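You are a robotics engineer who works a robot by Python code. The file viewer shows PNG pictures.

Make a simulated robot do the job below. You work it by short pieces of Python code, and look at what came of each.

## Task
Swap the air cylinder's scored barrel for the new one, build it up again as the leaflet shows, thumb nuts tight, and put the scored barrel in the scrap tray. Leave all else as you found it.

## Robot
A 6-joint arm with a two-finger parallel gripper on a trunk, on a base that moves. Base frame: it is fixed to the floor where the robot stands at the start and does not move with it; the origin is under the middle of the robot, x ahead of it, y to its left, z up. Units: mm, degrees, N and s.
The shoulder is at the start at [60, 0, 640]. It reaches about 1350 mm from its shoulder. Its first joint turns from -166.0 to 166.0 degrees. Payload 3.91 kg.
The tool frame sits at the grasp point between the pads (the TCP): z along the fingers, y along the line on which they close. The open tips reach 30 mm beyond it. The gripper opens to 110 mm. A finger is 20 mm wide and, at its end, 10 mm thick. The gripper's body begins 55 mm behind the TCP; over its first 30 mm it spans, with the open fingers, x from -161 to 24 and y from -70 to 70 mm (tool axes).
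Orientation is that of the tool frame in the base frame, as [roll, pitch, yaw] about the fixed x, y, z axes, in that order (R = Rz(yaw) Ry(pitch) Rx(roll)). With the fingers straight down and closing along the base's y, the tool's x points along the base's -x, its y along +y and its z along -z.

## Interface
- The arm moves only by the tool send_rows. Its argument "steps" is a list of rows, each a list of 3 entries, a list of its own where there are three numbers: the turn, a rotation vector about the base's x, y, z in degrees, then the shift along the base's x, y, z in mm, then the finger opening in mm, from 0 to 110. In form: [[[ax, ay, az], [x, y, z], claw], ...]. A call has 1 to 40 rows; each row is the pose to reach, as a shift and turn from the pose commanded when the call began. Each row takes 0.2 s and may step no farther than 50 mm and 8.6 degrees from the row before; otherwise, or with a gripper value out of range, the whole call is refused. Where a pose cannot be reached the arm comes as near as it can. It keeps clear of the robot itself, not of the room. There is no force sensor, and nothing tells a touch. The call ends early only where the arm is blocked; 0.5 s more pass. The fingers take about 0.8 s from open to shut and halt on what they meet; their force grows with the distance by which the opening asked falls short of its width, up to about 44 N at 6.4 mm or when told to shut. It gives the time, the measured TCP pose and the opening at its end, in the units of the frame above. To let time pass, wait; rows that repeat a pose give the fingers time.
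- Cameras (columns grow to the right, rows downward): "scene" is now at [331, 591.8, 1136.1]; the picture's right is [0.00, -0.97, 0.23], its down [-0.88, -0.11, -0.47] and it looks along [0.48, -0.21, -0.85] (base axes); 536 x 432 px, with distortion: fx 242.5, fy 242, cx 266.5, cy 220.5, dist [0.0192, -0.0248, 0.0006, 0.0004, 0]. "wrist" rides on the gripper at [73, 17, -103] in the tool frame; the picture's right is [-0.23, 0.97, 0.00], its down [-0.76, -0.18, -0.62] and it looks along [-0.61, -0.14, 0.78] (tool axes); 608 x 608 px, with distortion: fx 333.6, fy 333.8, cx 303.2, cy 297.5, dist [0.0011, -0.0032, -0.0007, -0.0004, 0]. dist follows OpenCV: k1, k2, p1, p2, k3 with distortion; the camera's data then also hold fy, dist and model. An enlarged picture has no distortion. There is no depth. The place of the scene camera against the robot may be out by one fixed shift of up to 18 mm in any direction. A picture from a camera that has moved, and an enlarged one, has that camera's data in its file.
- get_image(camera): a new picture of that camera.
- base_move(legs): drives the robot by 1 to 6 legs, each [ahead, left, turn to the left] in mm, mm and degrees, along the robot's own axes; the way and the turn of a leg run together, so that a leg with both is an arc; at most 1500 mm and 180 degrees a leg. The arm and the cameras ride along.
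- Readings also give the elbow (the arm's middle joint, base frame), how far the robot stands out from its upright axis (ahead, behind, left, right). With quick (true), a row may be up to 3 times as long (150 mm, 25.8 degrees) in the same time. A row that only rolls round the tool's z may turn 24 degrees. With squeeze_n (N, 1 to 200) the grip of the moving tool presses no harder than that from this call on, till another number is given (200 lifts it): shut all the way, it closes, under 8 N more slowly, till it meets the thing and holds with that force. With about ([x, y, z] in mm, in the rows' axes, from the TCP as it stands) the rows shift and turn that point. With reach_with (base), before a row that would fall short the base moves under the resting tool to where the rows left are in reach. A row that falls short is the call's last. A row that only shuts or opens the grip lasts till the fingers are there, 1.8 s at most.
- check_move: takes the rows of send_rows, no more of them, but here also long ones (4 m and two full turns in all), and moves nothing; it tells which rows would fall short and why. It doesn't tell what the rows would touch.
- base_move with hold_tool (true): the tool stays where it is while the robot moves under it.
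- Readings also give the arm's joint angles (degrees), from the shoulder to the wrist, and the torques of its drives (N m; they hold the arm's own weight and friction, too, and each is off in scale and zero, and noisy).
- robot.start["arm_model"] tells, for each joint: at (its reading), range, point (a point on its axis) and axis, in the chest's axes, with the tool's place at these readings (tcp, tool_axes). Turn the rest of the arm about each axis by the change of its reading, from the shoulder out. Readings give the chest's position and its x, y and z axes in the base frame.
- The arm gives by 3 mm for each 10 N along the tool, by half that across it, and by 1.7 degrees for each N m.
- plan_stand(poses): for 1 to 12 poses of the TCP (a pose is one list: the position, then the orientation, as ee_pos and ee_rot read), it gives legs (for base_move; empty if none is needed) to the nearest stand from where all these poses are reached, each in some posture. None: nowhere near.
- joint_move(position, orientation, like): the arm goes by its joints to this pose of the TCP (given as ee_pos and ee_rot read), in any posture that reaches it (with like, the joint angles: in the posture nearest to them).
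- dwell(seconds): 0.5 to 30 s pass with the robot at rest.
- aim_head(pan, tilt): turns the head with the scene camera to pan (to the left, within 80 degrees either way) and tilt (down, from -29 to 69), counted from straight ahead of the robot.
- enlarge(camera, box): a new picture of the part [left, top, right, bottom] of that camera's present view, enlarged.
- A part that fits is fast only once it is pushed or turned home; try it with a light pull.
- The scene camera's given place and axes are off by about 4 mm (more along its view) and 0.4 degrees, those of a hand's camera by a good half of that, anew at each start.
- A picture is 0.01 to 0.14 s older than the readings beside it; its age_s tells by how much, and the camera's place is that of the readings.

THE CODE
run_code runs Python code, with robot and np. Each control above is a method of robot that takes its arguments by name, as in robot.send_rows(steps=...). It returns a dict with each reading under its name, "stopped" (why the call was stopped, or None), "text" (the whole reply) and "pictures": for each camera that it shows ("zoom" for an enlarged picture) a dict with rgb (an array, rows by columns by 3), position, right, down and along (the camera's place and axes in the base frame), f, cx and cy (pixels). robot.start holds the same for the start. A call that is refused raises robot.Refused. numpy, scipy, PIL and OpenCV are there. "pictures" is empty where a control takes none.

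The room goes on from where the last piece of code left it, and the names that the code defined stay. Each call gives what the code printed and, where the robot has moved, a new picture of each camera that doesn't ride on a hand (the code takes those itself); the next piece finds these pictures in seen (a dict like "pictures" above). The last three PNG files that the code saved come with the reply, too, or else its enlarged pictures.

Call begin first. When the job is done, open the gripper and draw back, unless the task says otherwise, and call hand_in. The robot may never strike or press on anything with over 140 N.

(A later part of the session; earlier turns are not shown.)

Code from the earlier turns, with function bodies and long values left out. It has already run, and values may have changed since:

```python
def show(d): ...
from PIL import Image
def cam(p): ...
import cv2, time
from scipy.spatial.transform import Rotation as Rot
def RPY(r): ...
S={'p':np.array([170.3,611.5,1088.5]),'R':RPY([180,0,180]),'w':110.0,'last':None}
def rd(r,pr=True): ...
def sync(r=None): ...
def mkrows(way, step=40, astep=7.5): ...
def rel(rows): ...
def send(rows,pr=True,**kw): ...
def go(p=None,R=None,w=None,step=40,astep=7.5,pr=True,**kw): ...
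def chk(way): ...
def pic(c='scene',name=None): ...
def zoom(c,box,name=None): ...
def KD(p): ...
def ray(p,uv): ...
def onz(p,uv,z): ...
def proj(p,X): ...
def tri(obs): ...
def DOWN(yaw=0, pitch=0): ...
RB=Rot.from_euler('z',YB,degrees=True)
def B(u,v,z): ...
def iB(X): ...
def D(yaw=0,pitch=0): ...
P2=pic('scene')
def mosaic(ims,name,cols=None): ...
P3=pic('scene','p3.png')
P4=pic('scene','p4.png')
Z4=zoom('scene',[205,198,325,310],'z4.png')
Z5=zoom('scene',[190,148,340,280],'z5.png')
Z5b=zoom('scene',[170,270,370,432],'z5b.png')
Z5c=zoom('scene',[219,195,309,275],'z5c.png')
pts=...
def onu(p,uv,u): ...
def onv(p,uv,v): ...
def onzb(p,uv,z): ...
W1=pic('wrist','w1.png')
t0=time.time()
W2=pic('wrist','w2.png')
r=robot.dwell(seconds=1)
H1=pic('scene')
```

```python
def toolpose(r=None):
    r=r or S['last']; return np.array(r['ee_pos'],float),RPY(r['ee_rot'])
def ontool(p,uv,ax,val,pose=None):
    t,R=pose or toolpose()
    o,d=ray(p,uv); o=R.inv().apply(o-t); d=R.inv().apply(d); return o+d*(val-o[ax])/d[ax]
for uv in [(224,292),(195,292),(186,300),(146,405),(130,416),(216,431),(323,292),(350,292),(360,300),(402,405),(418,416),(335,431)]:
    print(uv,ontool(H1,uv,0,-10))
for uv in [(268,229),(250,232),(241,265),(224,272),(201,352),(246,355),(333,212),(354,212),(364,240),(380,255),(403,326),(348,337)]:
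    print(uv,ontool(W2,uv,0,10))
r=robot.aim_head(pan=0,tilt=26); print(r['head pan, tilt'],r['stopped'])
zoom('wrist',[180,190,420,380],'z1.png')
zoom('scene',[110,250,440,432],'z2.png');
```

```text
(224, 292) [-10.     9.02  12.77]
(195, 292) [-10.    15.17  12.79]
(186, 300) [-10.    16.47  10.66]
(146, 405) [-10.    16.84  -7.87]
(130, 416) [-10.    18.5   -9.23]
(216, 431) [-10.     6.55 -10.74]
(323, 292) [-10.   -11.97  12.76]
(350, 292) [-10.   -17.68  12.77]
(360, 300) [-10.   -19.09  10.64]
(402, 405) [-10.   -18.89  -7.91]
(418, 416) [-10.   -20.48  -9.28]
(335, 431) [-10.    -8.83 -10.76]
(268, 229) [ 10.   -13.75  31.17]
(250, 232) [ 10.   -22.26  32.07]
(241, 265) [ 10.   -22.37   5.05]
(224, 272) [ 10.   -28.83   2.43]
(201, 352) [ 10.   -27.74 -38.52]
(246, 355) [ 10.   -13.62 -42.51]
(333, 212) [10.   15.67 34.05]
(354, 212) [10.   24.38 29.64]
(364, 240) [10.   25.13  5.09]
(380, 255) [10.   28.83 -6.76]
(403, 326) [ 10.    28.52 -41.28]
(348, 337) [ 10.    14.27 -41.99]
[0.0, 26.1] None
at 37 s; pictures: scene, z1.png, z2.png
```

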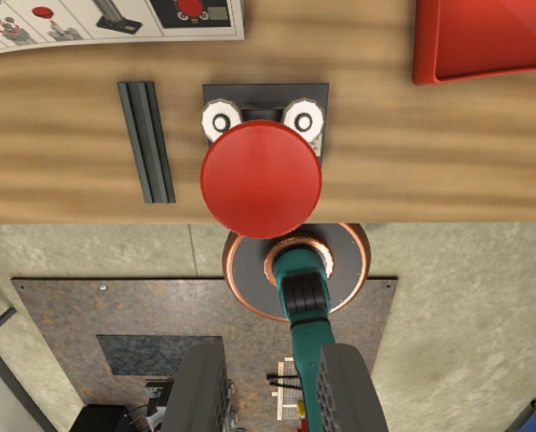

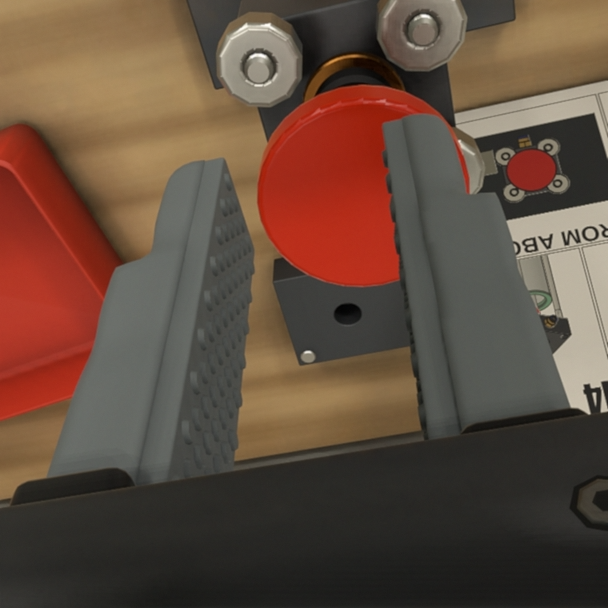

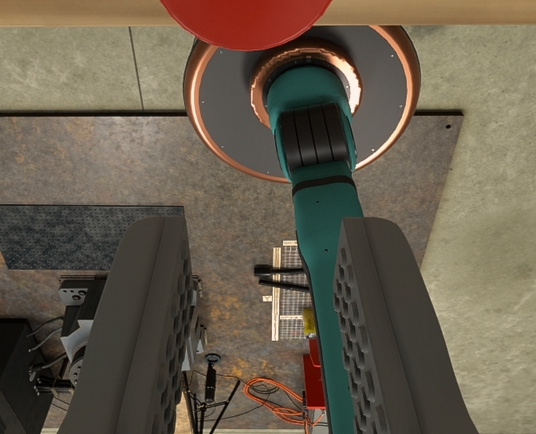

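```python
print('leaflet top right',iB(tri([(P2,(393,134)),(P3,(433,117)),(P4,(252,169))])[0]))
CAL=[]
def snap(heads=((0,26),),wr=True):
    r=robot.dwell(seconds=1.0); S['last']=r
    if wr: CAL.append(dict(c='wrist',p=pic('wrist'),t=np.array(r['ee_pos']),R=RPY(r['ee_rot'])))
    for pan,tilt in heads:
        if abs(r['head pan, tilt'][0]-pan)>1 or abs(r['head pan, tilt'][1]-tilt)>1:
            robot.aim_head(pan=pan,tilt=tilt); r=robot.dwell(seconds=0.5); S['last']=r
        CAL.append(dict(c='scene',p=pic('scene'),t=np.array(r['ee_pos']),R=RPY(r['ee_rot']),h=r['head pan, tilt']))
    print(iB(r['ee_pos'])-iB(S['p']), np.degrees((RPY(r['ee_rot'])*S['R'].inv()).as_rotvec()))
go(B(470,904,1220),D(0,0),w=100,pr=False); snap(((0,26),(0,0)))
for (u,v,z,yaw) in [(500,904,1220,0),(500,930,1220,45),(500,930,1220,90),(500,930,1220,135),(500,930,1220,175),(500,904,1260,90),(500,904,1260,0),(500,880,1220,-45),(500,880,1220,-90),(500,880,1220,-140)]:
    go(B(u,v,z),D(yaw,0),pr=False); snap(((0,26),(0,5)) if len(CAL)%2 else ((0,5),(0,26)))
mosaic([cv2.resize(c['p']['rgb'],None,fx=.5,fy=.5) for c in CAL if c['c']=='wrist'],'m1.png',4)
mosaic([cv2.resize(c['p']['rgb'],None,fx=.5,fy=.5) for c in CAL if c['c']=='scene'],'m2.png',5)
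```

```text
leaflet top right [ 752.07  931.59 1117.9 ]
[ 1.35  1.18 -2.6 ] [0.07 0.29 0.2 ]
[ 0.99  0.23 -0.4 ] [0.07 0.29 0.2 ]
[0.65 0.44 0.  ] [-0.24  0.21 -0.1 ]
[1.87 0.54 0.7 ] [-0.17  0.15 -0.  ]
[1.4  0.74 1.1 ] [-0.27  0.07 -0.2 ]
[-0.37  0.8  -0.4 ] [-0.24  0.2  -4.2 ]
[ 0.95  0.42 -0.7 ] [ 0.18  0.26 -4.2 ]
[ 1.45  0.86 -0.1 ] [ 0.1  -0.03 -4.1 ]
[ 2.84 -0.58  0.2 ] [ 0.27 -0.08 -4.2 ]
[ 1.52  0.53 -0.5 ] [ 0.1  -0.03 -4.1 ]
[2.74 0.63 0.9 ] [-0.04  0.09 -4.1 ]
at 91 s; pictures: scene, m1.png, m2.png
```

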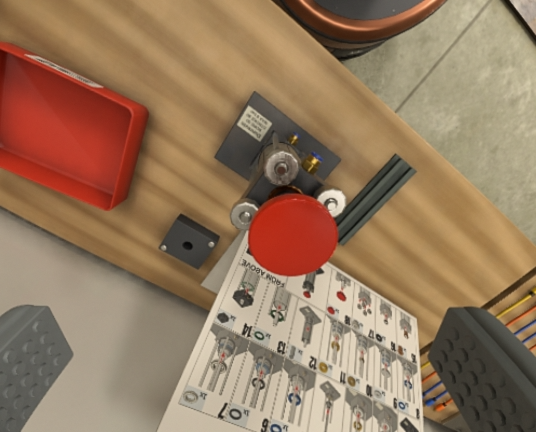

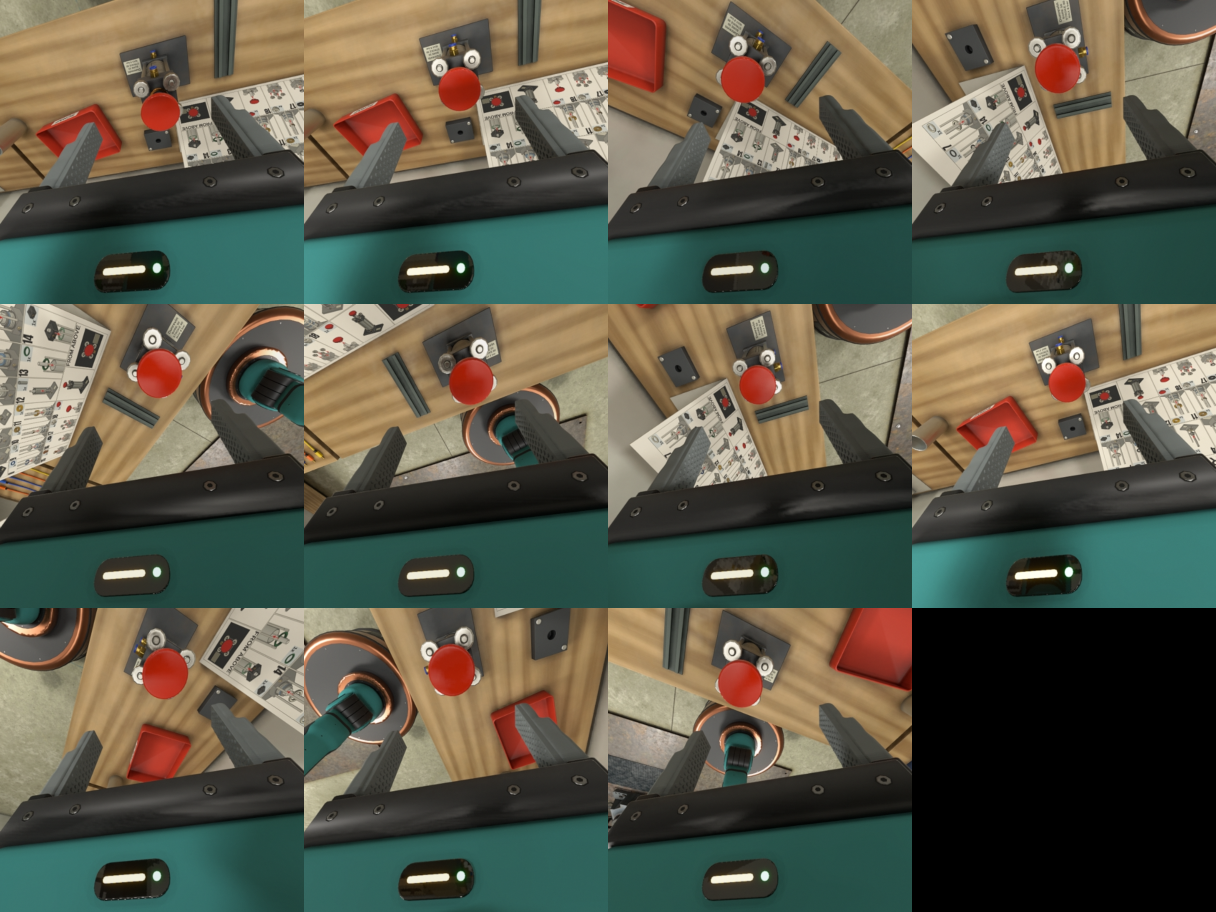

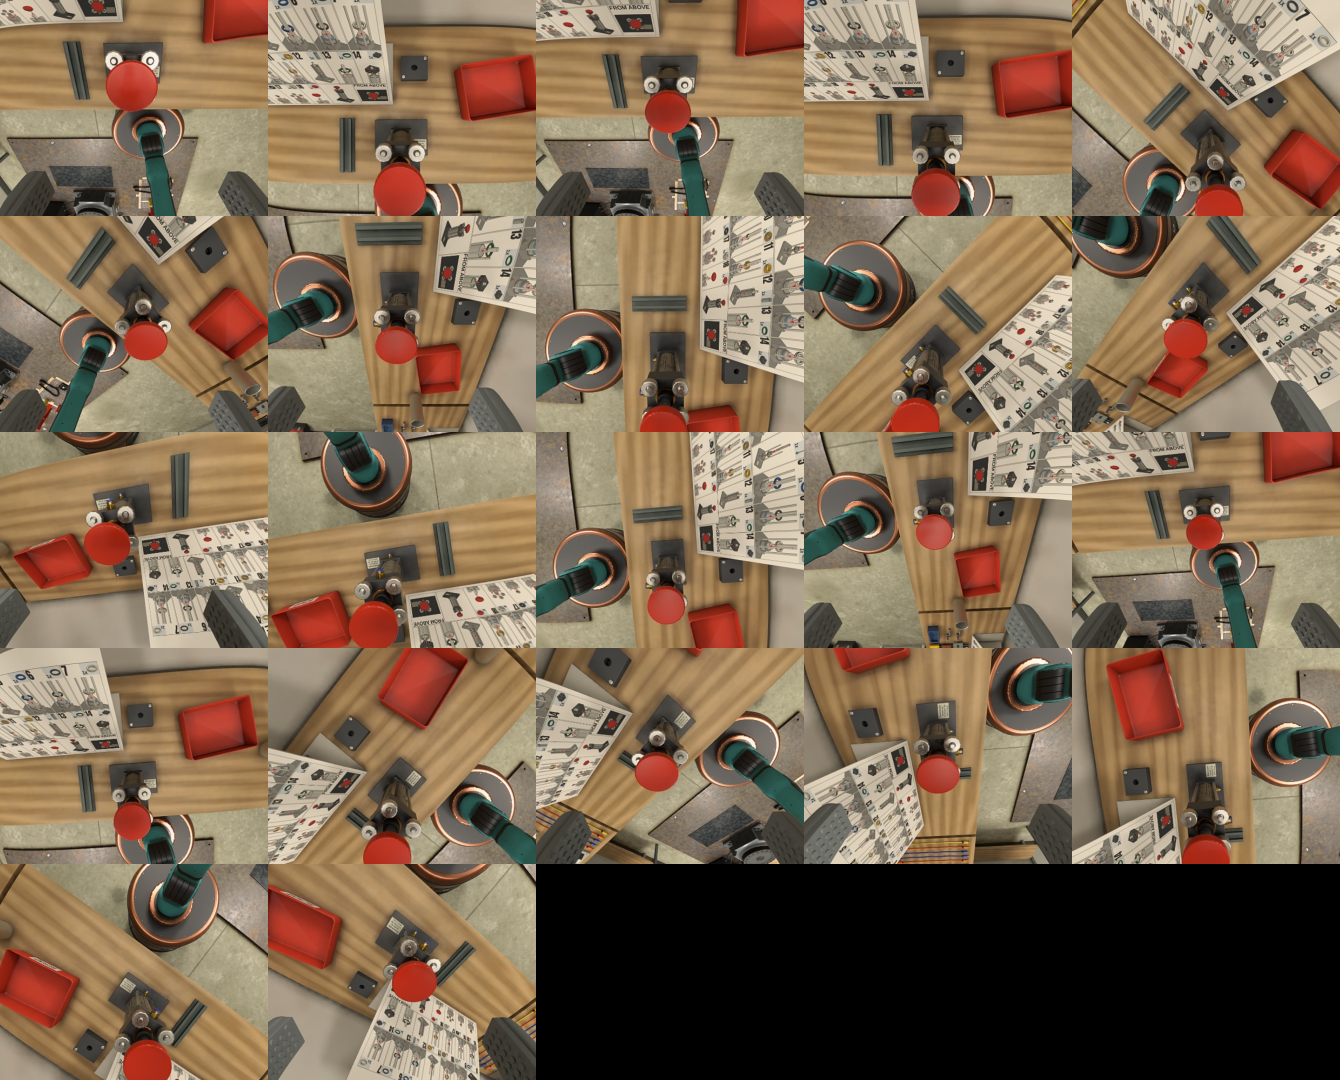

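```python
print(S['last']['text'])
from scipy.optimize import least_squares
from scipy.sparse import lil_matrix
sift=cv2.SIFT_create(contrastThreshold=0.02)
def feats(c):
    p=c['p']; g=cv2.cvtColor(p['rgb'],cv2.COLOR_RGB2GRAY)
    g2=cv2.resize(g,None,fx=2,fy=2,interpolation=cv2.INTER_CUBIC)
    m=np.full(g2.shape,255,np.uint8)
    if c['c']=='wrist':
        cv2.fillPoly(m,[2*np.array([[0,385],[608,290],[608,608],[0,608]])],0)
    k,d=sift.detectAndCompute(g2,m)
    uv=(np.array([x.pt for x in k])-0.25+0.5)/2-0.5
    K,Dd=KD(p)
    c['uv']=uv;c['des']=d;c['xy']=cv2.undistortPoints(uv[:,None],K,Dd)[:,0]
    c['C']=np.stack([p['right'],p['down'],p['along']],1)
    U,_,V=np.linalg.svd(c['C']);c['C']=U@V
    c['o']=np.array(p['position'],float)
for c in CAL: feats(c)
print([len(c['uv']) for c in CAL])
bf=cv2.BFMatcher()
pairs=[]
for i in range(len(CAL)):
    for j in range(i+1,len(CAL)):
        a,b=CAL[i],CAL[j]
        if np.linalg.norm(a['o']-b['o'])<25: continue
        ms=[m for m,n in bf.knnMatch(a['des'],b['des'],k=2) if m.distance<0.7*n.distance]
        if not ms: continue
        ia=np.array([m.queryIdx for m in ms]);ib=np.array([m.trainIdx for m in ms])
        da=np.c_[a['xy'][ia],np.ones(len(ia))]@a['C'].T; db=np.c_[b['xy'][ib],np.ones(len(ib))]@b['C'].T
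        da/=np.linalg.norm(da,axis=1)[:,None];db/=np.linalg.norm(db,axis=1)[:,None]
        w=b['o']-a['o'];cc=(da*db).sum(1);den=1-cc**2+1e-12
        s=(da@w-cc*(db@w))/den;t=(cc*(da@w)-db@w)/den
        Xa=a['o']+da*s[:,None];Xb=b['o']+db*t[:,None]
        ok=(s>60)&(t>60)&(np.linalg.norm(Xa-Xb,axis=1)<25)&(Xa[:,2]>780)&(Xa[:,2]<1150)&(s<800)
        for k in np.where(ok)[0]: pairs.append((i,j,ia[k],ib[k]))
print(len(pairs))
```

```text
time: 90.7
ee_pos: [703.4, 730.4, 1220.9]
ee_rot: [-180.0, 0.1, 21.7]
width: 100.1
joint angles: [-10.6, -4.6, 0.0, 78.9, -0.1, 105.7, 154.3]
joint torques: [-0.35, -18.57, 0.09, -21.61, 0.13, 0.11, -0.08]
elbow: [189.4, 768.1, 1232.7]
robot x, y, heading: [130.9, 784.0, -14.6]
stands out: [662.0, 305.0, 305.0, 305.0]
chest position: [190.5, 768.4, 639.2]
chest axes: [[0.9676, -0.2526, -0.0025], [0.2526, 0.9676, -0.0003], [0.0025, -0.0004, 1.0]]
head pan, tilt: [0.0, 26.0]
[1170, 1858, 2112, 1283, 1980, 2204, 1162, 2651, 2007, 1385, 2068, 2869, 2106, 2495, 2539, 963, 2604, 2227, 1376, 2626, 1993, 1436, 2330, 2127, 1024, 1877, 3010, 631, 2947, 1490, 890, 1441, 2694]
55993
at 91 s; pictures: none, as the robot has not moved
```

```python
PA=np.array(pairs)
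# subsample evenly per image pair
rng=np.random.default_rng(0); keep=[]
key=PA[:,0]*100+PA[:,1]
for k in np.unique(key):
    idx=np.where(key==k)[0]
    if len(idx)>=8: keep+=list(rng.permutation(idx)[:60])
PA=PA[keep]; print(len(PA))
XA=np.array([np.r_[CAL[i]['xy'][a],1] for i,j,a,b in PA]);XB=np.array([np.r_[CAL[j]['xy'][b],1] for i,j,a,b in PA])
def cams(x,mode):
    Os=[];Cs=[]
    for c in CAL:
        if c['c']=='wrist':
            C=c['C']@Rot.from_rotvec(np.radians(x[0:3])).as_matrix(); o=c['o']+c['C']@x[3:6]
        else:
            C=c['C']@Rot.from_rotvec(np.radians(x[6:9])).as_matrix(); o=c['o']+c['C']@x[9:12]+x[12:15]*('b' in mode)+c['R'].apply(x[15:18])*('t' in mode)
        Os.append(o);Cs.append(C)
    return np.array(Os),np.array(Cs)
def epi(O,C):
    da=np.einsum('nij,nj->ni',C[PA[:,0]],XA);db=np.einsum('nij,nj->ni',C[PA[:,1]],XB)
    da/=np.linalg.norm(da,axis=1)[:,None];db/=np.linalg.norm(db,axis=1)[:,None]
    w=O[PA[:,1]]-O[PA[:,0]]; w/=np.linalg.norm(w,axis=1)[:,None]
    na=np.cross(w,da);nb=np.cross(w,db)
    return 300*(na*db).sum(1)/np.sqrt((na**2).sum(1)+(nb**2).sum(1))
for mode in ['','b','t','bt']:
    f=lambda x: np.r_[epi(*cams(x,mode)),0.02*x]
    s=least_squares(f,np.zeros(18),loss='soft_l1',f_scale=1.0)
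    s=least_squares(f,s.x,loss='cauchy',f_scale=0.7)
    print(mode,s.cost,np.median(abs(s.fun)),s.x.reshape(-1,3).tolist().__repr__() if 0 else np.round(s.x,2))
```

```text
25159
 6183.600400137873 0.4581339255804265 [-0.45  0.59  0.13 -5.02 -2.37  6.92  0.35 -0.38  0.    4.59 -1.79 -5.47  0.    0.    0.    0.    0.    0.  ]
b 3220.5862343908752 0.2444272924927032 [ -0.27   0.11  -0.14  -0.23  72.01 -87.91   0.32  -0.37  -0.02   4.62  -1.81  -5.26   7.98   3.69 106.95   0.     0.     0.  ]
t 6174.536119601533 0.45544386926395203 [ -0.45   0.59   0.12  -4.95  12.4  -11.86   0.35  -0.37  -0.     1.99  -1.5   -5.2    0.     0.     0.    -0.55  -2.55 -23.92]
bt 3213.170240718052 0.24216282542353668 [ -0.27   0.11  -0.14  -0.19  72.35 -88.49   0.32  -0.37  -0.02  17.53  -1.52  -4.99   7.98   3.68  88.09  -0.55  12.96 -19.5 ]
at 91 s; pictures: none, as the robot has not moved
```

```python
def send(rows,pr=True,**kw):
    r=None
    for i in range(0,len(rows),40):
        ch=rows[i:i+40]
        r=robot.send_rows(steps=rel(ch),**kw)
        S['p'],S['R'],S['w']=ch[-1]
        S['last']=r
        extra=[l for l in r['text'].split('\n') if l.split(':')[0] not in ('time','ee_pos','ee_rot','width','joint angles','joint torques','elbow','robot x, y, heading','stands out','chest position','chest axes','head pan, tilt')]
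        if r['stopped'] or extra:
            print('STOPPED/NOTE',r['stopped'],extra); sync(r); S['bad']=True; rd(r); raise RuntimeError('move ended early')
    return rd(r,pr)
sync()
n0=len(CAL)
go(B(500,880,1260),D(-90,0),pr=False)
for (u,v,z,yaw,pit) in [(500,940,1240,-90,25),(500,860,1260,-90,-20),(450,904,1240,0,25),(540,904,1260,0,-20),(500,870,1240,80,25),(500,930,1260,80,-20)]:
    go(B(u,v,z),D(yaw,pit),pr=False); snap(((0,26),(0,0)) if len(CAL)%2 else ((0,0),(0,26)))
go(B(480,904,1240),D(0,0))
mosaic([cv2.resize(c['p']['rgb'],None,fx=.4,fy=.4) for c in CAL[n0:]],'m1.png',6)
```

```text
STOPPED/NOTE None ["joints allow a turn about the tool's z of: [40.0, -240.0]"]
t 92.9 pos [699.0, 730.9, 1258.0] rot [180.0, 0.0, 75.6] w 100.1 stopped None q [-10.5, -3.6, 0.0, 73.5, -0.1, 109.8, 100.2]
Traceback (most recent call last):
  File "code21", line 15, in <module>
    go(B(500,880,1260),D(-90,0),pr=False)
    ~~^^^^^^^^^^^^^^^^^^^^^^^^^^^^^^^^^^^
  File "code4", line 39, in go
    return send(mkrows([(p,R,w)],step,astep),pr,**kw)
  File "code21", line 11, in send
    print('STOPPED/NOTE',r['stopped'],extra); sync(r); S['bad']=True; rd(r); raise RuntimeError('move ended early')
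                                                                             ^^^^^^^^^^^^^^^^^^^^^^^^^^^^^^^^^^^^^^
RuntimeError: move ended early
at 93 s; pictures: scene
```

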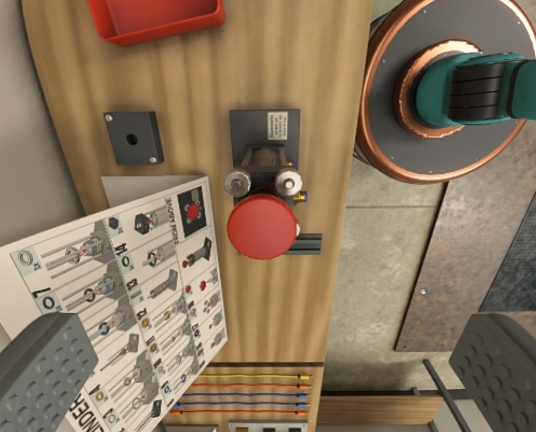

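```python
KNOWN=('time','ee_pos','ee_rot','width','joint angles','joint torques','elbow','robot x, y, heading','stands out','chest position','chest axes','head pan, tilt',"joints allow a turn about the tool's z of")
def send(rows,pr=True,**kw):
    r=None
    for i in range(0,len(rows),40):
        ch=rows[i:i+40]
        r=robot.send_rows(steps=rel(ch),**kw)
        S['p'],S['R'],S['w']=ch[-1]
        S['last']=r
        extra=[l for l in r['text'].split('\n') if l.split(':')[0] not in KNOWN]
        if extra: print('NOTE',extra)
        if r['stopped'] or any(('short' in l or 'block' in l) for l in extra):
            print('STOPPED',r['stopped']); sync(r); rd(r); raise RuntimeError('move ended early')
    return rd(r,pr)
S['p']=B(500,880,1260);S['R']=D(-90,0)
for (u,v,z,yaw,pit) in [(500,940,1240,-90,25),(500,860,1260,-90,-20),(450,904,1240,0,25),(540,904,1260,0,-20),(500,870,1240,80,25),(500,930,1260,80,-20)]:
    go(B(u,v,z),D(yaw,pit),pr=False); snap(((0,26),(0,0)) if len(CAL)%2 else ((0,0),(0,26)))
go(B(480,904,1240),D(0,0))
mosaic([cv2.resize(c['p']['rgb'],None,fx=.4,fy=.4) for c in CAL[n0:]],'m1.png',6)
```

```text
[-0.27  0.21  1.9 ] [-0.14 -0.15 -0.12]
[-3.24 -0.17 -1.6 ] [-0.12 -0.07  0.07]
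[-2.07 -0.41 -0.7 ] [ 0.11  0.07 -0.16]
NOTE ['out of reach, approached as far as the arm can: row 5 (row 5: joint 5 at its end (1 is at the shoulder); short by 13.0 mm and 7.0 degrees)']
STOPPED None
t 110.4 pos [717.3, 750.2, 1252.4] rot [179.7, -6.2, 165.6] w 100.1 stopped None q [-12.2, -0.1, 0.0, 70.7, 1.6, 115.2, 12.5]
Traceback (most recent call last):
  File "code22", line 17, in <module>
    go(B(u,v,z),D(yaw,pit),pr=False); snap(((0,26),(0,0)) if len(CAL)%2 else ((0,0),(0,26)))
    ~~^^^^^^^^^^^^^^^^^^^^^^^^^^^^^^
  File "code4", line 39, in go
    return send(mkrows([(p,R,w)],step,astep),pr,**kw)
  File "code22", line 13, in send
    print('STOPPED',r['stopped']); sync(r); rd(r); raise RuntimeError('move ended early')
                                                   ^^^^^^^^^^^^^^^^^^^^^^^^^^^^^^^^^^^^^^
RuntimeError: move ended early
at 110 s; pictures: scene
```

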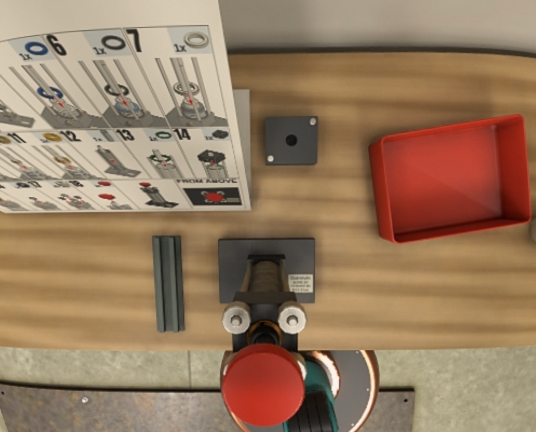

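```python
for (u,v,z,yaw,pit) in [(500,870,1240,80,25),(500,930,1240,90,-20)]:
    go(B(u,v,z),D(yaw,pit),pr=False); snap(((0,26),(0,0)) if len(CAL)%2 else ((0,0),(0,26)))
go(B(480,904,1240),D(0,0))
for c in CAL[n0:]: feats(c)
for i in range(len(CAL)):
    for j in range(max(i+1,n0),len(CAL)):
        a,b=CAL[i],CAL[j]
        if np.linalg.norm(a['o']-b['o'])<25: continue
        ms=[m for m,n in bf.knnMatch(a['des'],b['des'],k=2) if m.distance<0.7*n.distance]
        if not ms: continue
        ia=np.array([m.queryIdx for m in ms]);ib=np.array([m.trainIdx for m in ms])
        da=np.c_[a['xy'][ia],np.ones(len(ia))]@a['C'].T; db=np.c_[b['xy'][ib],np.ones(len(ib))]@b['C'].T
        da/=np.linalg.norm(da,axis=1)[:,None];db/=np.linalg.norm(db,axis=1)[:,None]
        w=b['o']-a['o'];cc=(da*db).sum(1);den=1-cc**2+1e-12
        s=(da@w-cc*(db@w))/den;t=(cc*(da@w)-db@w)/den
        Xa=a['o']+da*s[:,None];Xb=b['o']+db*t[:,None]
        ok=(s>60)&(t>60)&(np.linalg.norm(Xa-Xb,axis=1)<25)&(Xa[:,2]>780)&(Xa[:,2]<1150)&(s<800)
        for k in np.where(ok)[0]: pairs.append((i,j,ia[k],ib[k]))
PA=np.array(pairs); keep=[]
key=PA[:,0]*100+PA[:,1]
for k in np.unique(key):
    idx=np.where(key==k)[0]
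    if len(idx)>=8: keep+=list(rng.permutation(idx)[:30])
PA=PA[keep]; print(len(PA))
XA=np.array([np.r_[CAL[i]['xy'][a],1] for i,j,a,b in PA]);XB=np.array([np.r_[CAL[j]['xy'][b],1] for i,j,a,b in PA])
SOL={}
for mode in ['b','bt']:
    f=lambda x: np.r_[epi(*cams(x,mode)),0.02*x]
    s=least_squares(f,np.zeros(18),loss='soft_l1',f_scale=1.0)
    s=least_squares(f,s.x,loss='cauchy',f_scale=0.7); SOL[mode]=s.x
    print(mode,s.cost,np.median(abs(s.fun)),np.round(s.x,2))
```

```text
[ 0.58  1.63 -2.6 ] [-0.09  0.04  0.2 ]
[ 0.09  2.26 -0.5 ] [ 0.07 -0.12  0.13]
t 124.5 pos [687.3, 760.3, 1239.1] rot [-180.0, -0.2, 165.9] w 100.1 stopped None q [-13.8, -5.5, 0.0, 77.8, -0.1, 107.8, 13.3]
29118
b 3964.2176458422337 0.2500822285844606 [-0.16  0.13 -0.2  -0.12  1.18  2.64  0.32 -0.36 -0.04  4.52 -1.71 -5.35  7.8   3.9  -8.28  0.    0.    0.  ]
bt 3962.1691852721187 0.2498857884259342 [-0.16  0.13 -0.2  -0.12  1.23  2.48  0.31 -0.35 -0.04  1.71 -1.52 -5.21  7.81  3.91 -8.3  -0.34 -2.81 -0.18]
at 125 s; pictures: scene
```

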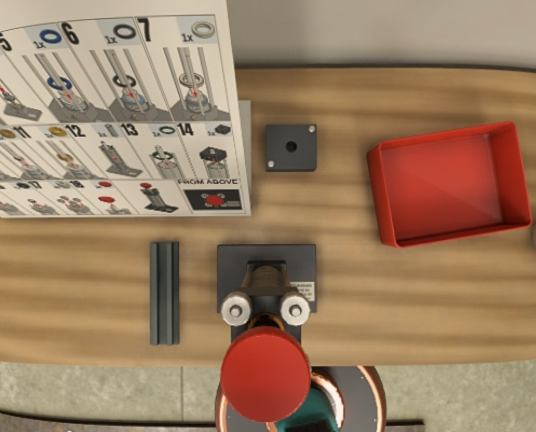

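```python
XC=SOL['b'].copy()
def fix(p,c):
    p=dict(p)
    if p.get('fixed'): return p
    C=np.stack([p['right'],p['down'],p['along']],1);U,_,V=np.linalg.svd(C);C=U@V
    o=np.array(p['position'],float)
    if c=='wrist': C2=C@Rot.from_rotvec(np.radians(XC[0:3])).as_matrix(); o=o+C@XC[3:6]
    else: C2=C@Rot.from_rotvec(np.radians(XC[6:9])).as_matrix(); o=o+C@XC[9:12]+XC[12:15]
    p['position']=o;p['right'],p['down'],p['along']=C2.T;p['fixed']=True
    return p
def pic(c='scene',name=None):
    p=fix(robot.get_image(camera=c)['pictures'][c],c); p['pose']=toolpose()
    if name: Image.fromarray(p['rgb']).save(name)
    return p
def zoom(c,box,name=None):
    p=fix(robot.enlarge(camera=c,box=[int(b) for b in box])['pictures']['zoom'],c); p['pose']=toolpose()
    if name: Image.fromarray(p['rgb']).save(name)
    return p
for n in 'P0 P1 P2 P3 P4 P5 Z4 Z5 Z5b Z5c H1'.split(): globals()[n]=fix(globals()[n],'scene')
W1=fix(W1,'wrist');W2=fix(W2,'wrist')
ps=(np.array([676.6,761.0,1197.8]),RPY([180,-0.2,166]))
for uv in [(224,292),(195,292),(186,300),(146,405),(130,416),(323,292),(350,292),(360,300),(402,405),(418,416)]: print(uv,ontool(H1,uv,0,-10,ps))
for uv in [(268,229),(250,232),(241,265),(224,272),(333,212),(354,212),(364,240),(380,245)]: print(uv,ontool(W2,uv,0,10,ps))
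for n,(a,b) in pts.items():
    X,e=tri([(Z4,a),(Z5,b)]); print(n,iB(X),e)
```

```text
(224, 292) [-10.    13.12  27.82]
(195, 292) [-10.    21.01  27.82]
(186, 300) [-10.    22.66  25.07]
(146, 405) [-10.    22.95   1.25]
(130, 416) [-10.    25.05  -0.5 ]
(323, 292) [-10.   -13.78  27.9 ]
(350, 292) [-10.   -21.09  27.94]
(360, 300) [-10.   -22.9   25.21]
(402, 405) [-10.   -22.71   1.41]
(418, 416) [-10.   -24.74  -0.33]
(268, 229) [ 10.   -12.92  26.04]
(250, 232) [ 10.   -21.01  26.81]
(241, 265) [ 10.   -21.13   1.19]
(224, 272) [ 10.   -27.27  -1.36]
(333, 212) [10.   15.13 29.06]
(354, 212) [10.   23.46 24.94]
(364, 240) [10.   24.21  1.59]
(380, 245) [10.   28.84 -3.69]
FL [ 481.36  930.95 1069.27] [0.3, 0.3]
FR [ 481.17  884.84 1069.41] [0.1, 0.1]
BL [ 525.78  931.12 1069.4 ] [0.1, 0.1]
BR [ 525.21  885.   1069.64] [0.0, 0.0]
capTL [ 473.91  936.9  1049.09] [0.1, 0.1]
capTR [ 474.3   878.39 1049.14] [0.3, 0.3]
capBR [ 476.46  877.82 1021.07] [0.1, 0.1]
port [ 460.88  907.64 1035.36] [0.0, 0.0]
at 125 s; pictures: none, as the robot has not moved
```

```python
from scipy.ndimage import map_coordinates, gaussian_filter
def circ(c,r,n=72,a0=0,a1=360):
    a=np.radians(np.linspace(a0,a1,n,endpoint=False)); return RB.apply(np.c_[c[0]+r*np.cos(a),c[1]+r*np.sin(a),np.full(n,c[2])])
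def zat(c,X,half,name=None):
    # zoom about bench point X with +-half mm
    p=pic(c); uv=proj(p,B(*X))[0]; d=np.linalg.norm(B(*X)-p['position']); h,w=p['rgb'].shape[:2]
    hp=max(half*p['f']/d,min(h,w)/12); hx=hp*w/min(h,w); hy=hp*h/min(h,w)
    l=np.clip(uv[0]-hx,0,max(0,w-2*hx)); t=np.clip(uv[1]-hy,0,max(0,h-2*hy))
    return zoom(c,[l,t,min(w,l+2*hx),min(h,t+2*hy)],name)
def over(p,circles=(),lines=(),name=None,scale=1):
    im=cv2.resize(p['rgb'],None,fx=scale,fy=scale,interpolation=cv2.INTER_CUBIC).copy()
    for c,r in circles:
        for q in proj(p,circ(c,r,60)): 
            q=(q+.5)*scale-.5
            if np.all(abs(q)<1e4): cv2.circle(im,tuple(np.round(q*16).astype(int)),12,(0,255,0),-1,cv2.LINE_AA,4)
    for L in lines:
        q=(proj(p,RB.apply(np.array(L,float)))+.5)*scale-.5; cv2.polylines(im,[np.round(q*16).astype(np.int32)],False,(0,255,255),1,cv2.LINE_AA,4)
    if name: Image.fromarray(im).save(name)
    return im
def settle(t=0.5):
    S['last']=robot.dwell(seconds=t); return S['last']
def where():
    r=S['last']; R=RPY(r['ee_rot']); e=np.degrees((RB.inv()*R*RPY([180,0,180]).inv()).as_euler('xyz'))
    print('at',iB(r['ee_pos']),'ang',e,'cmd',iB(S['p']),'w',r['width'],'t',r['time'])
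robot.aim_head(pan=0,tilt=20)
go(B(503,908,1180),D(0,0),pr=False); settle(1); where()
A1=zat('wrist',(503,908,1090),55); A2=zat('scene',(503,908,1090),55)
go(B(503,908,1180),D(-90,0),pr=False); settle(1); where()
A3=zat('wrist',(503,908,1090),55); A4=zat('scene',(503,908,1090),55)
cs=[((503.3,908,1110),27)]+[((503.3+a*23,908+b*23,1069.4),3) for a in (-1,1) for b in (-1,1)]
mosaic([over(p,cs) for p in (A1,A2,A3,A4)],'m1.png',2)
for n,uv in dict(knobTL=(162,28),knobTR=(367,28),knobBL=(162,60),hubL=(213,108),hubR=(317,108),rodL=(236,160),rodR=(294,160),wipTL=(222,215),wipTR=(308,215)).items(): print(n,onu(Z5,uv,503.3))
```

```text
at [ 502.55  911.12 1178.1 ] ang [-0.2 -0.1  0.1] cmd [ 503.  908. 1180.] w 100.1 t 127.7
at [ 502.77  910.66 1179.6 ] ang [ -0.3   0.1 -89.8] cmd [ 503.  908. 1180.] w 100.1 t 131.6
knobTL [ 503.3   934.56 1111.06]
knobTR [ 503.3   881.14 1110.87]
knobBL [ 503.3   934.8  1102.92]
hubL [ 503.3   921.62 1090.43]
hubR [ 503.3   894.   1090.34]
rodL [ 503.3   915.68 1076.6 ]
rodR [ 503.3   900.08 1076.56]
wipTL [ 503.3   919.68 1061.62]
wipTR [ 503.3   896.24 1061.57]
at 132 s; pictures: scene, m1.png
```

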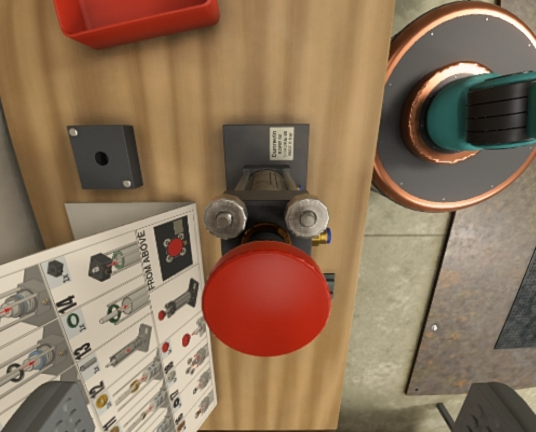

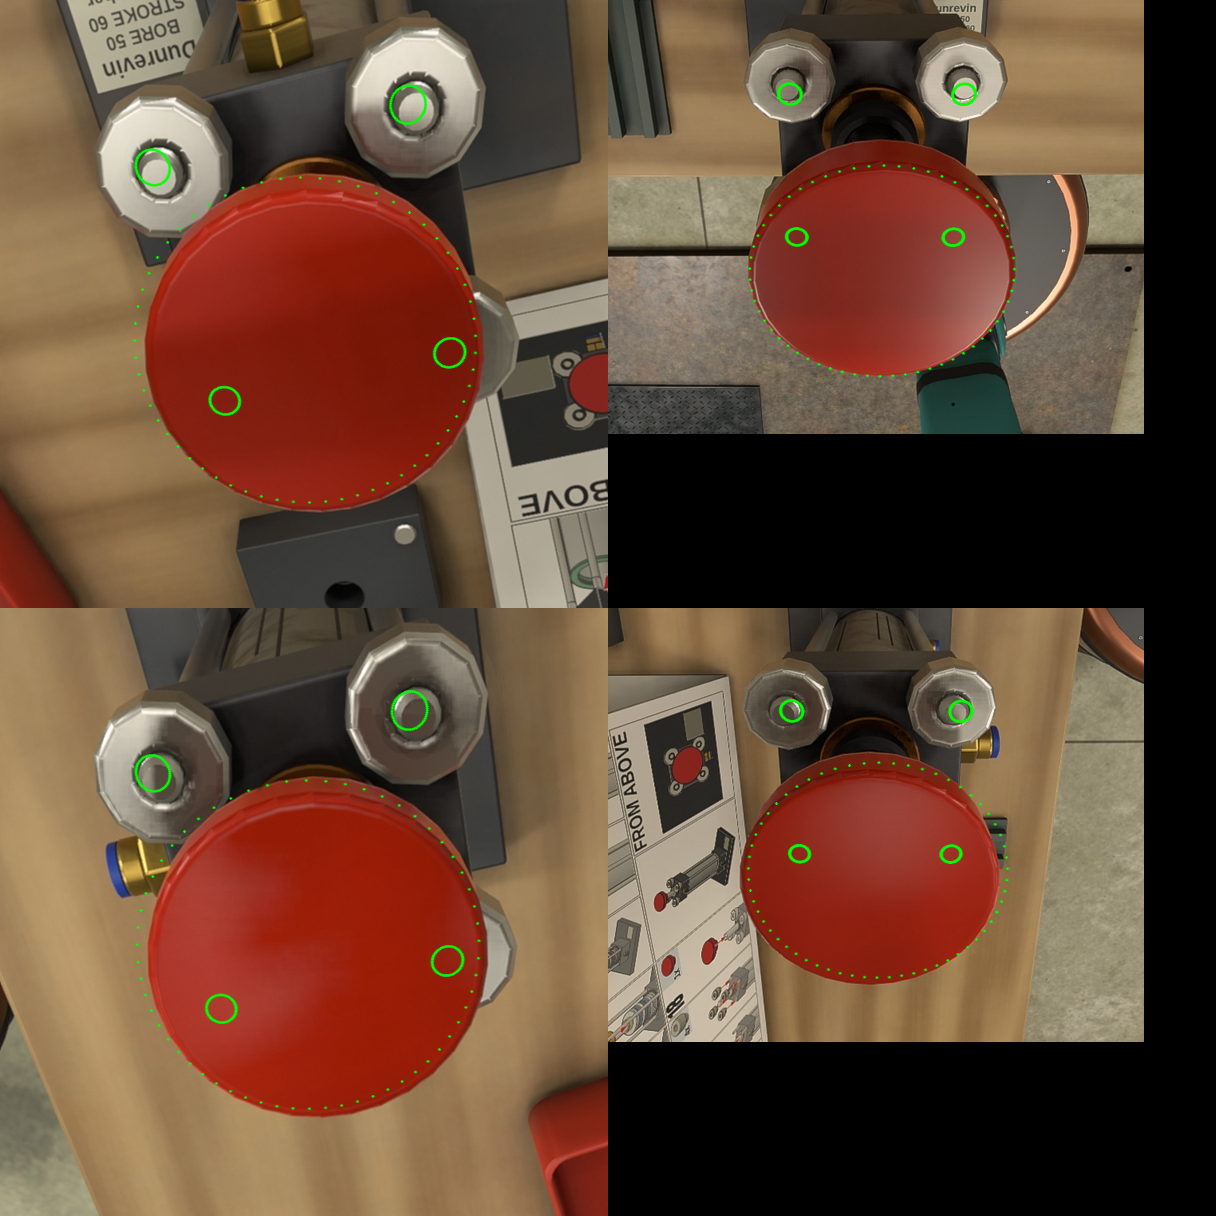

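```python
def meas(): return iB(S['last']['ee_pos'])
go(B(504,908.5,1180),D(0,0),pr=False); where()
for i in range(4): settle(1); where()
for ax in range(3):
    for sgn in (1,1,1,1,-1,-1,-1,-1):
        d=np.zeros(3); d[ax]=0.5*sgn
        go(S['p']+RB.apply(d),pr=False); print(iB(S['p']),meas()-iB(S['p']),S['last']['time'])
```

```text
at [ 503.55  910.85 1179.4 ] ang [-0.1 -0.2  0.2] cmd [ 504.   908.5 1180. ] w 100.1 t 134.5
at [ 503.55  910.85 1179.4 ] ang [ 0.  -0.1  0.2] cmd [ 504.   908.5 1180. ] w 100.1 t 135.5
at [ 503.55  910.85 1179.4 ] ang [ 0.  -0.1  0.2] cmd [ 504.   908.5 1180. ] w 100.1 t 136.5
at [ 503.55  910.85 1179.4 ] ang [ 0.  -0.1  0.2] cmd [ 504.   908.5 1180. ] w 100.1 t 137.5
at [ 503.55  910.85 1179.4 ] ang [ 0.  -0.1  0.2] cmd [ 504.   908.5 1180. ] w 100.1 t 138.5
[ 504.5  908.5 1180. ] [-0.95  2.35 -0.6 ] 138.7
[ 505.   908.5 1180. ] [ 0.03  1.8  -0.9 ] 139.4
[ 505.5  908.5 1180. ] [-0.45  1.7  -1.3 ] 139.9
[ 506.   908.5 1180. ] [-0.61  2.   -1.2 ] 140.4
[ 505.5  908.5 1180. ] [-0.23  2.07 -1.3 ] 140.8
[ 505.   908.5 1180. ] [ 0.85  2.22 -1.6 ] 141.1
[ 504.5  908.5 1180. ] [ 1.25  2.19 -1.6 ] 141.4
[ 504.   908.5 1180. ] [-0.5   2.14  0.  ] 141.9
[ 504.  909. 1180.] [-1.91  2.31 -1.1 ] 142.6
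[ 504.   909.5 1180. ] [-1.84  1.93 -1.1 ] 142.8
[ 504.  910. 1180.] [-1.84  1.43 -1.1 ] 143.1
[ 504.   910.5 1180. ] [-1.86  1.03 -1.1 ] 143.5
[ 504.  910. 1180.] [-1.65  1.89 -1.3 ] 143.8
[ 504.   909.5 1180. ] [-0.62  1.21 -0.8 ] 144.4
[ 504.  909. 1180.] [-0.52  1.32 -1.1 ] 144.8
[ 504.   908.5 1180. ] [-1.25  0.61 -0.3 ] 145.3
[ 504.   908.5 1180.5] [-1.2   0.41 -0.9 ] 145.6
[ 504.   908.5 1181. ] [ 0.38 -0.53 -1.7 ] 146.2
[ 504.   908.5 1181.5] [ 0.4  -0.63 -2.2 ] 146.4
[ 504.   908.5 1182. ] [ 0.18 -0.17 -1.6 ] 147.2
[ 504.   908.5 1181.5] [ 0.16 -0.07 -1.  ] 147.4
[ 504.   908.5 1181. ] [ 0.16 -0.07 -0.5 ] 147.7
[ 504.   908.5 1180.5] [-0.23  1.07 -1.  ] 148.2
[ 504.   908.5 1180. ] [-0.23  1.07 -0.6 ] 148.4
at 148 s; pictures: scene
```

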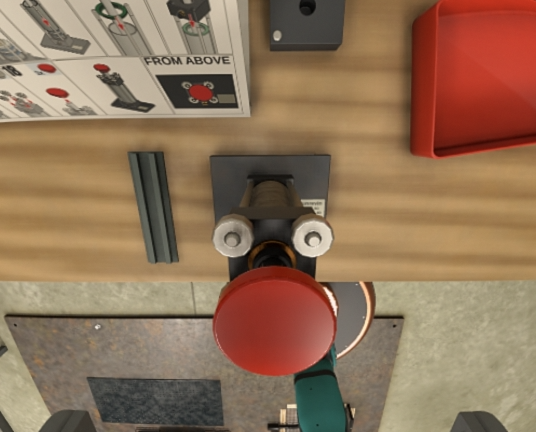

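```python
def knobc(p,z=1106):
    im=p['rgb'].astype(float); m=((im[...,0]>1.9*im[...,1])&(im[...,0]>1.9*im[...,2])&(im[...,0]>60)).astype(np.uint8)
    n,l,st,ce=cv2.connectedComponentsWithStats(m); k=1+np.argmax(st[1:,4])
    cn=max(cv2.findContours((l==k).astype(np.uint8),cv2.RETR_EXTERNAL,cv2.CHAIN_APPROX_NONE)[0],key=len)[:,0].astype(float)
    Q=np.array([onzb(p,uv,z)[:2] for uv in cn[::4]])
    A=np.c_[2*Q,np.ones(len(Q))]; s=np.linalg.lstsq(A,(Q**2).sum(1),rcond=None)[0]
    return np.r_[s[:2],np.sqrt(s[2]+s[0]**2+s[1]**2)]
out=[]
tg=np.array([504,908.5,1180])
for i in range(14):
    e=tg-meas()
    go(S['p']+RB.apply(0.7*e) if i%7 else B(*(tg+[0,0,4])),pr=False); settle(0.5)
    z=zoom('wrist',[200,100,420,320]); k=knobc(z)
    print(iB(S['p'])-tg,meas()-tg,S['last']['ee_rot'],k); out.append(k)
print(np.std(out,0))
```

```text
[-0. -0.  4.] [-0.67  1.17  2.8 ] [180.0, 0.1, 166.0] [506.57 909.79  28.11]
[ 0.47 -0.82  2.04] [ 0.79 -0.12  0.1 ] [180.0, 0.1, 166.0] [507.31 909.26  28.05]
[-0.09 -0.73  1.97] [ 0.79 -0.12  0.2 ] [180.0, 0.1, 166.0] [507.26 909.35  28.05]
[-0.64 -0.65  1.83] [-0.91  0.49 -0.2 ] [180.0, 0.1, 166.0] [505.74 908.55  27.98]
[-0.   -0.99  1.97] [0.62 1.39 0.6 ] [180.0, 0.1, 166.0] [505.96 907.83  28.08]
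[-0.43 -1.96  1.55] [1.15 0.49 0.9 ] [180.0, 0.1, 166.0] [506.   908.53  27.97]
[-1.24 -2.31  0.92] [-1.56 -0.61 -0.4 ] [180.0, 0.1, 166.0] [506.31 908.86  27.94]
[-0. -0.  4.] [1.54 1.41 3.6 ] [180.0, 0.1, 166.0] [506.21 909.3   27.97]
[-1.08 -0.99  1.48] [-0.81  1.33  1.  ] [180.0, 0.1, 166.0] [506.28 908.47  28.  ]
[-0.51 -1.92  0.78] [-0.59 -0.36  1.  ] [180.0, 0.1, 166.0] [505.61 908.49  28.  ]
[-0.09 -1.67  0.08] [ 0.11  0.95 -1.3 ] [180.0, 0.1, 166.0] [507.57 908.48  28.02]
[-0.17 -2.34  0.99] [ 0.67 -0.87  0.6 ] [180.0, 0.1, 166.0] [505.72 908.71  27.9 ]
[-0.64 -1.73  0.57] [-0.83 -0.63 -0.1 ] [180.0, 0.1, 166.0] [507.8  909.49  28.11]
[-0.05 -1.29  0.64] [-0.83 -0.63 -0.1 ] [180.0, 0.1, 166.0] [507.82 909.47  28.1 ]
[0.77 0.53 0.06]
at 162 s; pictures: scene, 270_zoom.png, 273_zoom.png, 276_zoom.png
```

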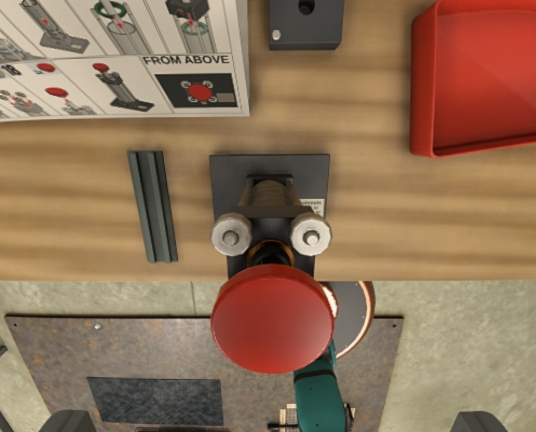

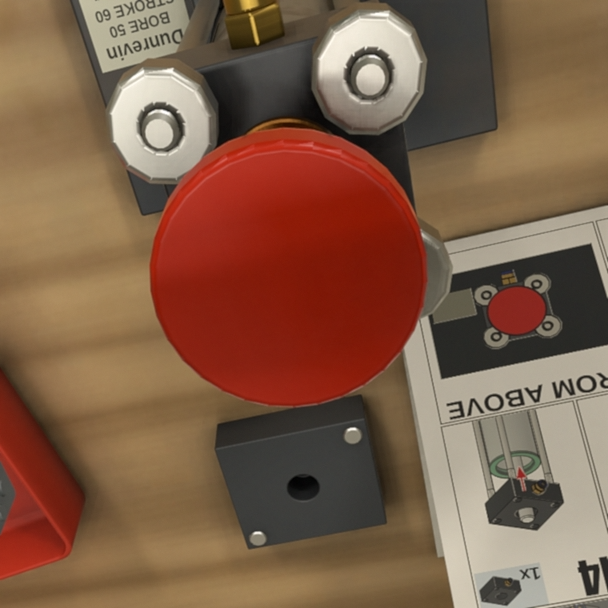

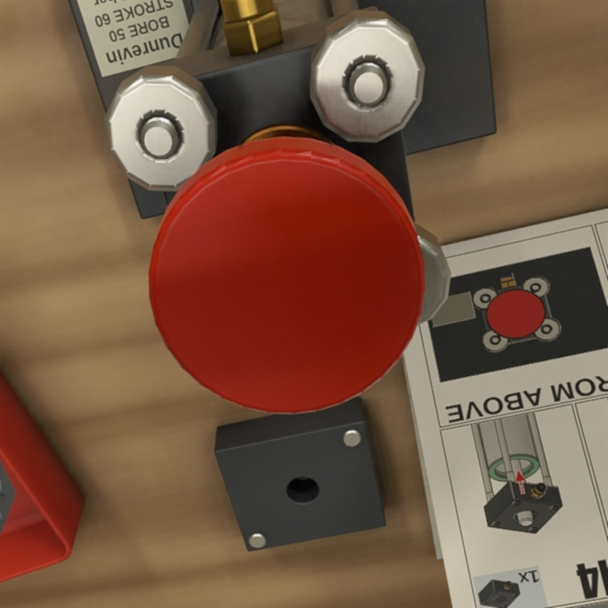

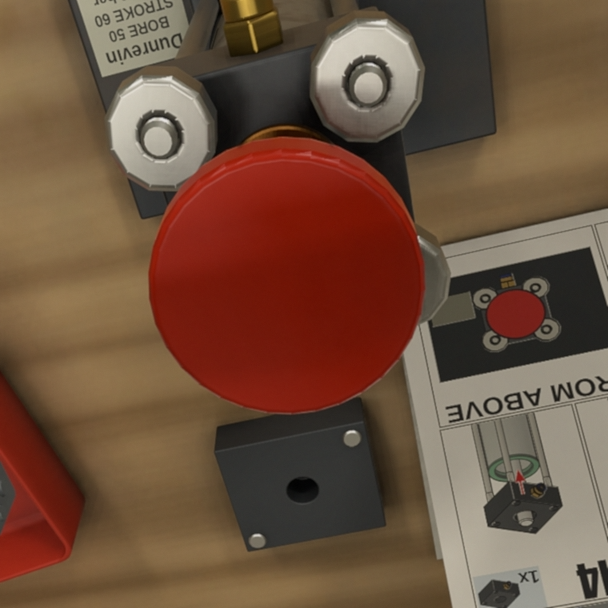

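```python
go(B(*tg),pr=False)
seq=[(0,0,0)]+[(0.5*i,0,0) for i in (1,2,3,4,3,2,1,0)]+[(0,0.5*i,0) for i in (1,2,3,4,3,2,1,0,-1,-2,-3,-4,-2,0)]
k0=None
for d in seq:
    go(B(*(tg+d)),pr=False); settle(0.5)
    z=zoom('wrist',[200,100,420,320]); t,R=z['pose']; camt=R.inv().apply(z['position']-t)
    if k0 is None: zr=dict(z)
    z2=dict(zr); z2['rgb']=z['rgb']; k=knobc(z2)
    if k0 is None: k0=k
    print(np.array(d),'true',(k0-k),'read',meas()-tg,'camt',camt)
Image.fromarray(z['rgb'][::4,::4]).save('t.png')
```

```text
[0 0 0] true [0. 0. 0.] read [-0.04  2.36 -1.1 ] camt [  70.43   16.73 -103.91]
[0.5 0.  0. ] true [-0.01 -0.01 -0.01] read [-0.04  2.36 -1.1 ] camt [  70.43   16.73 -103.91]
[1. 0. 0.] true [ 0.13 -0.59 -0.04] read [ 0.13  1.68 -1.2 ] camt [  69.68   17.02 -102.8 ]
[1.5 0.  0. ] true [ 1.28 -0.16 -0.06] read [ 0.32  2.14 -1.3 ] camt [  69.24   15.69 -103.51]
[2. 0. 0.] true [ 1.24 -0.15 -0.06] read [ 0.35  2.04 -1.4 ] camt [  69.27   15.79 -103.61]
[1.5 0.  0. ] true [ 1.23 -0.15 -0.05] read [ 0.32  2.14 -1.4 ] camt [  69.24   15.69 -103.61]
[1. 0. 0.] true [ 0.34 -0.75 -0.08] read [ 1.5  -0.87 -0.9 ] camt [  70.48   17.76 -101.  ]
[0.5 0.  0. ] true [ 0.47 -0.32 -0.11] read [ 1.71 -0.5  -1.1 ] camt [  70.48   17.76 -101.  ]
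[0. 0. 0.] true [-0.44  0.1  -0.15] read [-0.65  2.31 -0.6 ] camt [  69.34   15.25 -102.31]
[0.  0.5 0. ] true [-0.44  0.1  -0.15] read [-0.65  2.31 -0.6 ] camt [  69.34   15.25 -102.31]
[0. 1. 0.] true [-0.33  1.58 -0.17] read [-0.33  2.69 -2.  ] camt [  68.64   16.98 -102.4 ]
[0.  1.5 0. ] true [-0.84  0.85 -0.04] read [0.42 2.99 1.1 ] camt [  70.85   16.73 -101.3 ]
[0. 2. 0.] true [-0.69  1.29 -0.05] read [0.63 3.35 0.9 ] camt [  70.95   16.71 -101.4 ]
[0.  1.5 0. ] true [-0.71  1.3  -0.05] read [0.63 3.35 0.9 ] camt [  70.95   16.71 -101.4 ]
[0. 1. 0.] true [-0.55  0.67 -0.1 ] read [0.78 2.77 0.8 ] camt [  70.85   16.73 -101.3 ]
[0.  0.5 0. ] true [-0.52  0.1  -0.11] read [ 0.62  1.39 -0.6 ] camt [  70.61   17.41 -101.91]
[0. 0. 0.] true [-0.37 -0.49 -0.13] read [-0.98  0.36  0.5 ] camt [  69.68   17.44 -100.61]
[ 0.  -0.5  0. ] true [-0.24 -1.09 -0.17] read [ 1.15  0.08 -1.3 ] camt [ 70.51  17.02 -99.91]
[ 0. -1.  0.] true [-0.13 -1.68 -0.18] read [ 0.74 -0.33 -0.9 ] camt [  68.76   16.64 -102.8 ]
[ 0.  -1.5  0. ] true [-0.95 -2.69 -0.2 ] read [ 0.36 -1.67 -2.6 ] camt [  70.99   16.9  -103.41]
[ 0. -2.  0.] true [-0.88 -2.73 -0.24] read [ 0.36 -1.67 -2.7 ] camt [  70.9    16.92 -103.41]
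[ 0. -1.  0.] true [-0.61 -2.71 -0.31] read [-0.01 -1.04 -1.2 ] camt [  70.22   16.27 -101.7 ]
[0. 0. 0.] true [-1.18 -1.33 -0.13] read [-1.22  0.1  -0.4 ] camt [  70.02   16.32 -102.6 ]
at 182 s; pictures: scene, t.png
```

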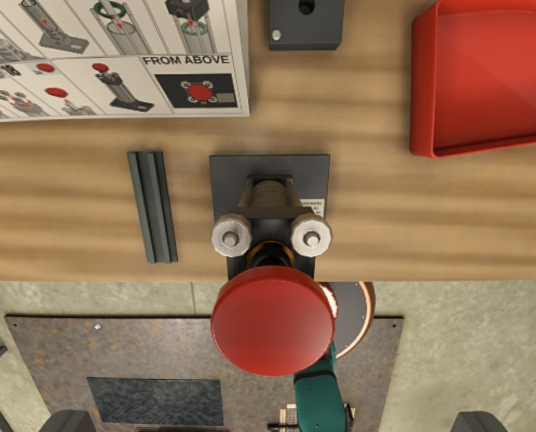

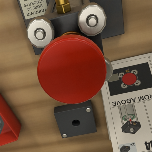

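```python
ws=[c for c in CAL if c['c']=='wrist']
fx_=[fix(c['p'],'wrist') for c in ws]
OW=np.mean([c['R'].inv().apply(p['position']-c['t']) for c,p in zip(ws,fx_)],0)
RWs=Rot.concatenate([c['R'].inv()*Rot.from_matrix(np.stack([p['right'],p['down'],p['along']],1)) for c,p in zip(ws,fx_)])
RW=RWs.mean(); print(OW,np.degrees((RWs*RW.inv()).as_rotvec()).std(0))
def camtool(p):
    # tool pose implied by a wrist picture's own camera data
    R=Rot.from_matrix(np.stack([p['right'],p['down'],p['along']],1))*RW.inv(); return p['position']-R.apply(OW),R
def rays(p,uvs):
    K,Dd=KD(p); xy=cv2.undistortPoints(np.array(uvs,float)[:,None],K,Dd)[:,0]
    d=xy[:,:1]*p['right']+xy[:,1:]*p['down']+p['along']
    return iB(p['position']),iB(d)
def silres(o,d,c,z0,z1,r):
    zs=np.linspace(z0,z1,12)
    t=(zs[None]-o[2])/d[:,2:3]
    return np.min(np.hypot(o[0]+t*d[:,:1]-c[0],o[1]+t*d[:,1:2]-c[1]),1)-r
def contour(m):
    m=m.astype(np.uint8); n,l,st,ce=cv2.connectedComponentsWithStats(m); k=1+np.argmax(st[1:,4])
    return max(cv2.findContours((l==k).astype(np.uint8),cv2.RETR_EXTERNAL,cv2.CHAIN_APPROX_NONE)[0],key=len)[:,0].astype(float)
def redm(p):
    im=p['rgb'].astype(float); return cv2.morphologyEx(((im[...,0]>1.75*im[...,1])&(im[...,0]>1.75*im[...,2])&(im[...,1]<1.9*im[...,2]+12)&(im[...,0]>50)).astype(np.uint8),cv2.MORPH_OPEN,np.ones((5,5)))
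RS=[rays(p,contour(redm(p))[::5]) for p in (A1,A2,A3,A4)]
for sel in ([0,1,2,3],[0,1],[2,3],[0,2]):
    s=least_squares(lambda x: np.concatenate([silres(*RS[i],x[:2],x[2]-4,x[2]+4,x[3]) for i in sel]),[504,908,1106,27],loss='soft_l1',f_scale=.2); print(sel,s.x,np.median(abs(s.fun)))
for n,obs in dict(FR=[(A1,(156,171)),(A3,None)],FL=[(A1,(412,109)),(A3,(155,777-608))],BL=[(A2,(790-608,93)),(A3,(410,714-608))],BR=[(A2,(963-608,93)),(A4,(790-608,711-608))]).items():
    if n=='FR': obs=[obs[0],(A4,(959-608,711-608))]
    X,e=tri(obs); print(n,iB(X),e)
```

```text
[  70.8    15.97 -102.07] [0.07 0.06 0.07]
[0, 1, 2, 3] [ 504.76  908.09 1107.86   26.08] 0.7931915097681639
[0, 1] [ 504.85  909.04 1106.84   26.71] 0.23558448988853087
[2, 3] [ 504.61  906.93 1109.7    25.57] 1.1366659264806032
[0, 2] [ 503.59  909.14 1112.14   24.99] 1.539870465886743
FR [ 480.88  885.24 1069.3 ] [0.3, 0.3]
FL [ 480.81  931.22 1072.03] [0.4, 0.4]
BL [ 526.47  930.62 1069.67] [0.2, 0.2]
BR [ 526.61  885.15 1069.48] [0.0, 0.0]
at 182 s; pictures: none, as the robot has not moved
```

```python
CU,CV=504.0,908.3
go(B(CU,CV,1150),D(0,0),w=70,pr=False)
go(B(CU,CV,1122),step=15,pr=False); settle(); where()
def look(name='m1.png',wbox=(190,130,420,360),sbox=None):
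    a=zoom('wrist',wbox); b=zoom('scene',sbox) if sbox else pic('scene')
    mosaic([a['rgb'],b['rgb']],name); return a,b
robot.aim_head(pan=0,tilt=26)
K0=look(wbox=(170,100,450,380))
```

```text
at [ 503.99  907.87 1123.8 ] ang [-0.1 -0.1  0.2] cmd [ 504.   908.3 1122. ] w 70.2 t 184.5
at 186 s; pictures: scene, m1.png
```

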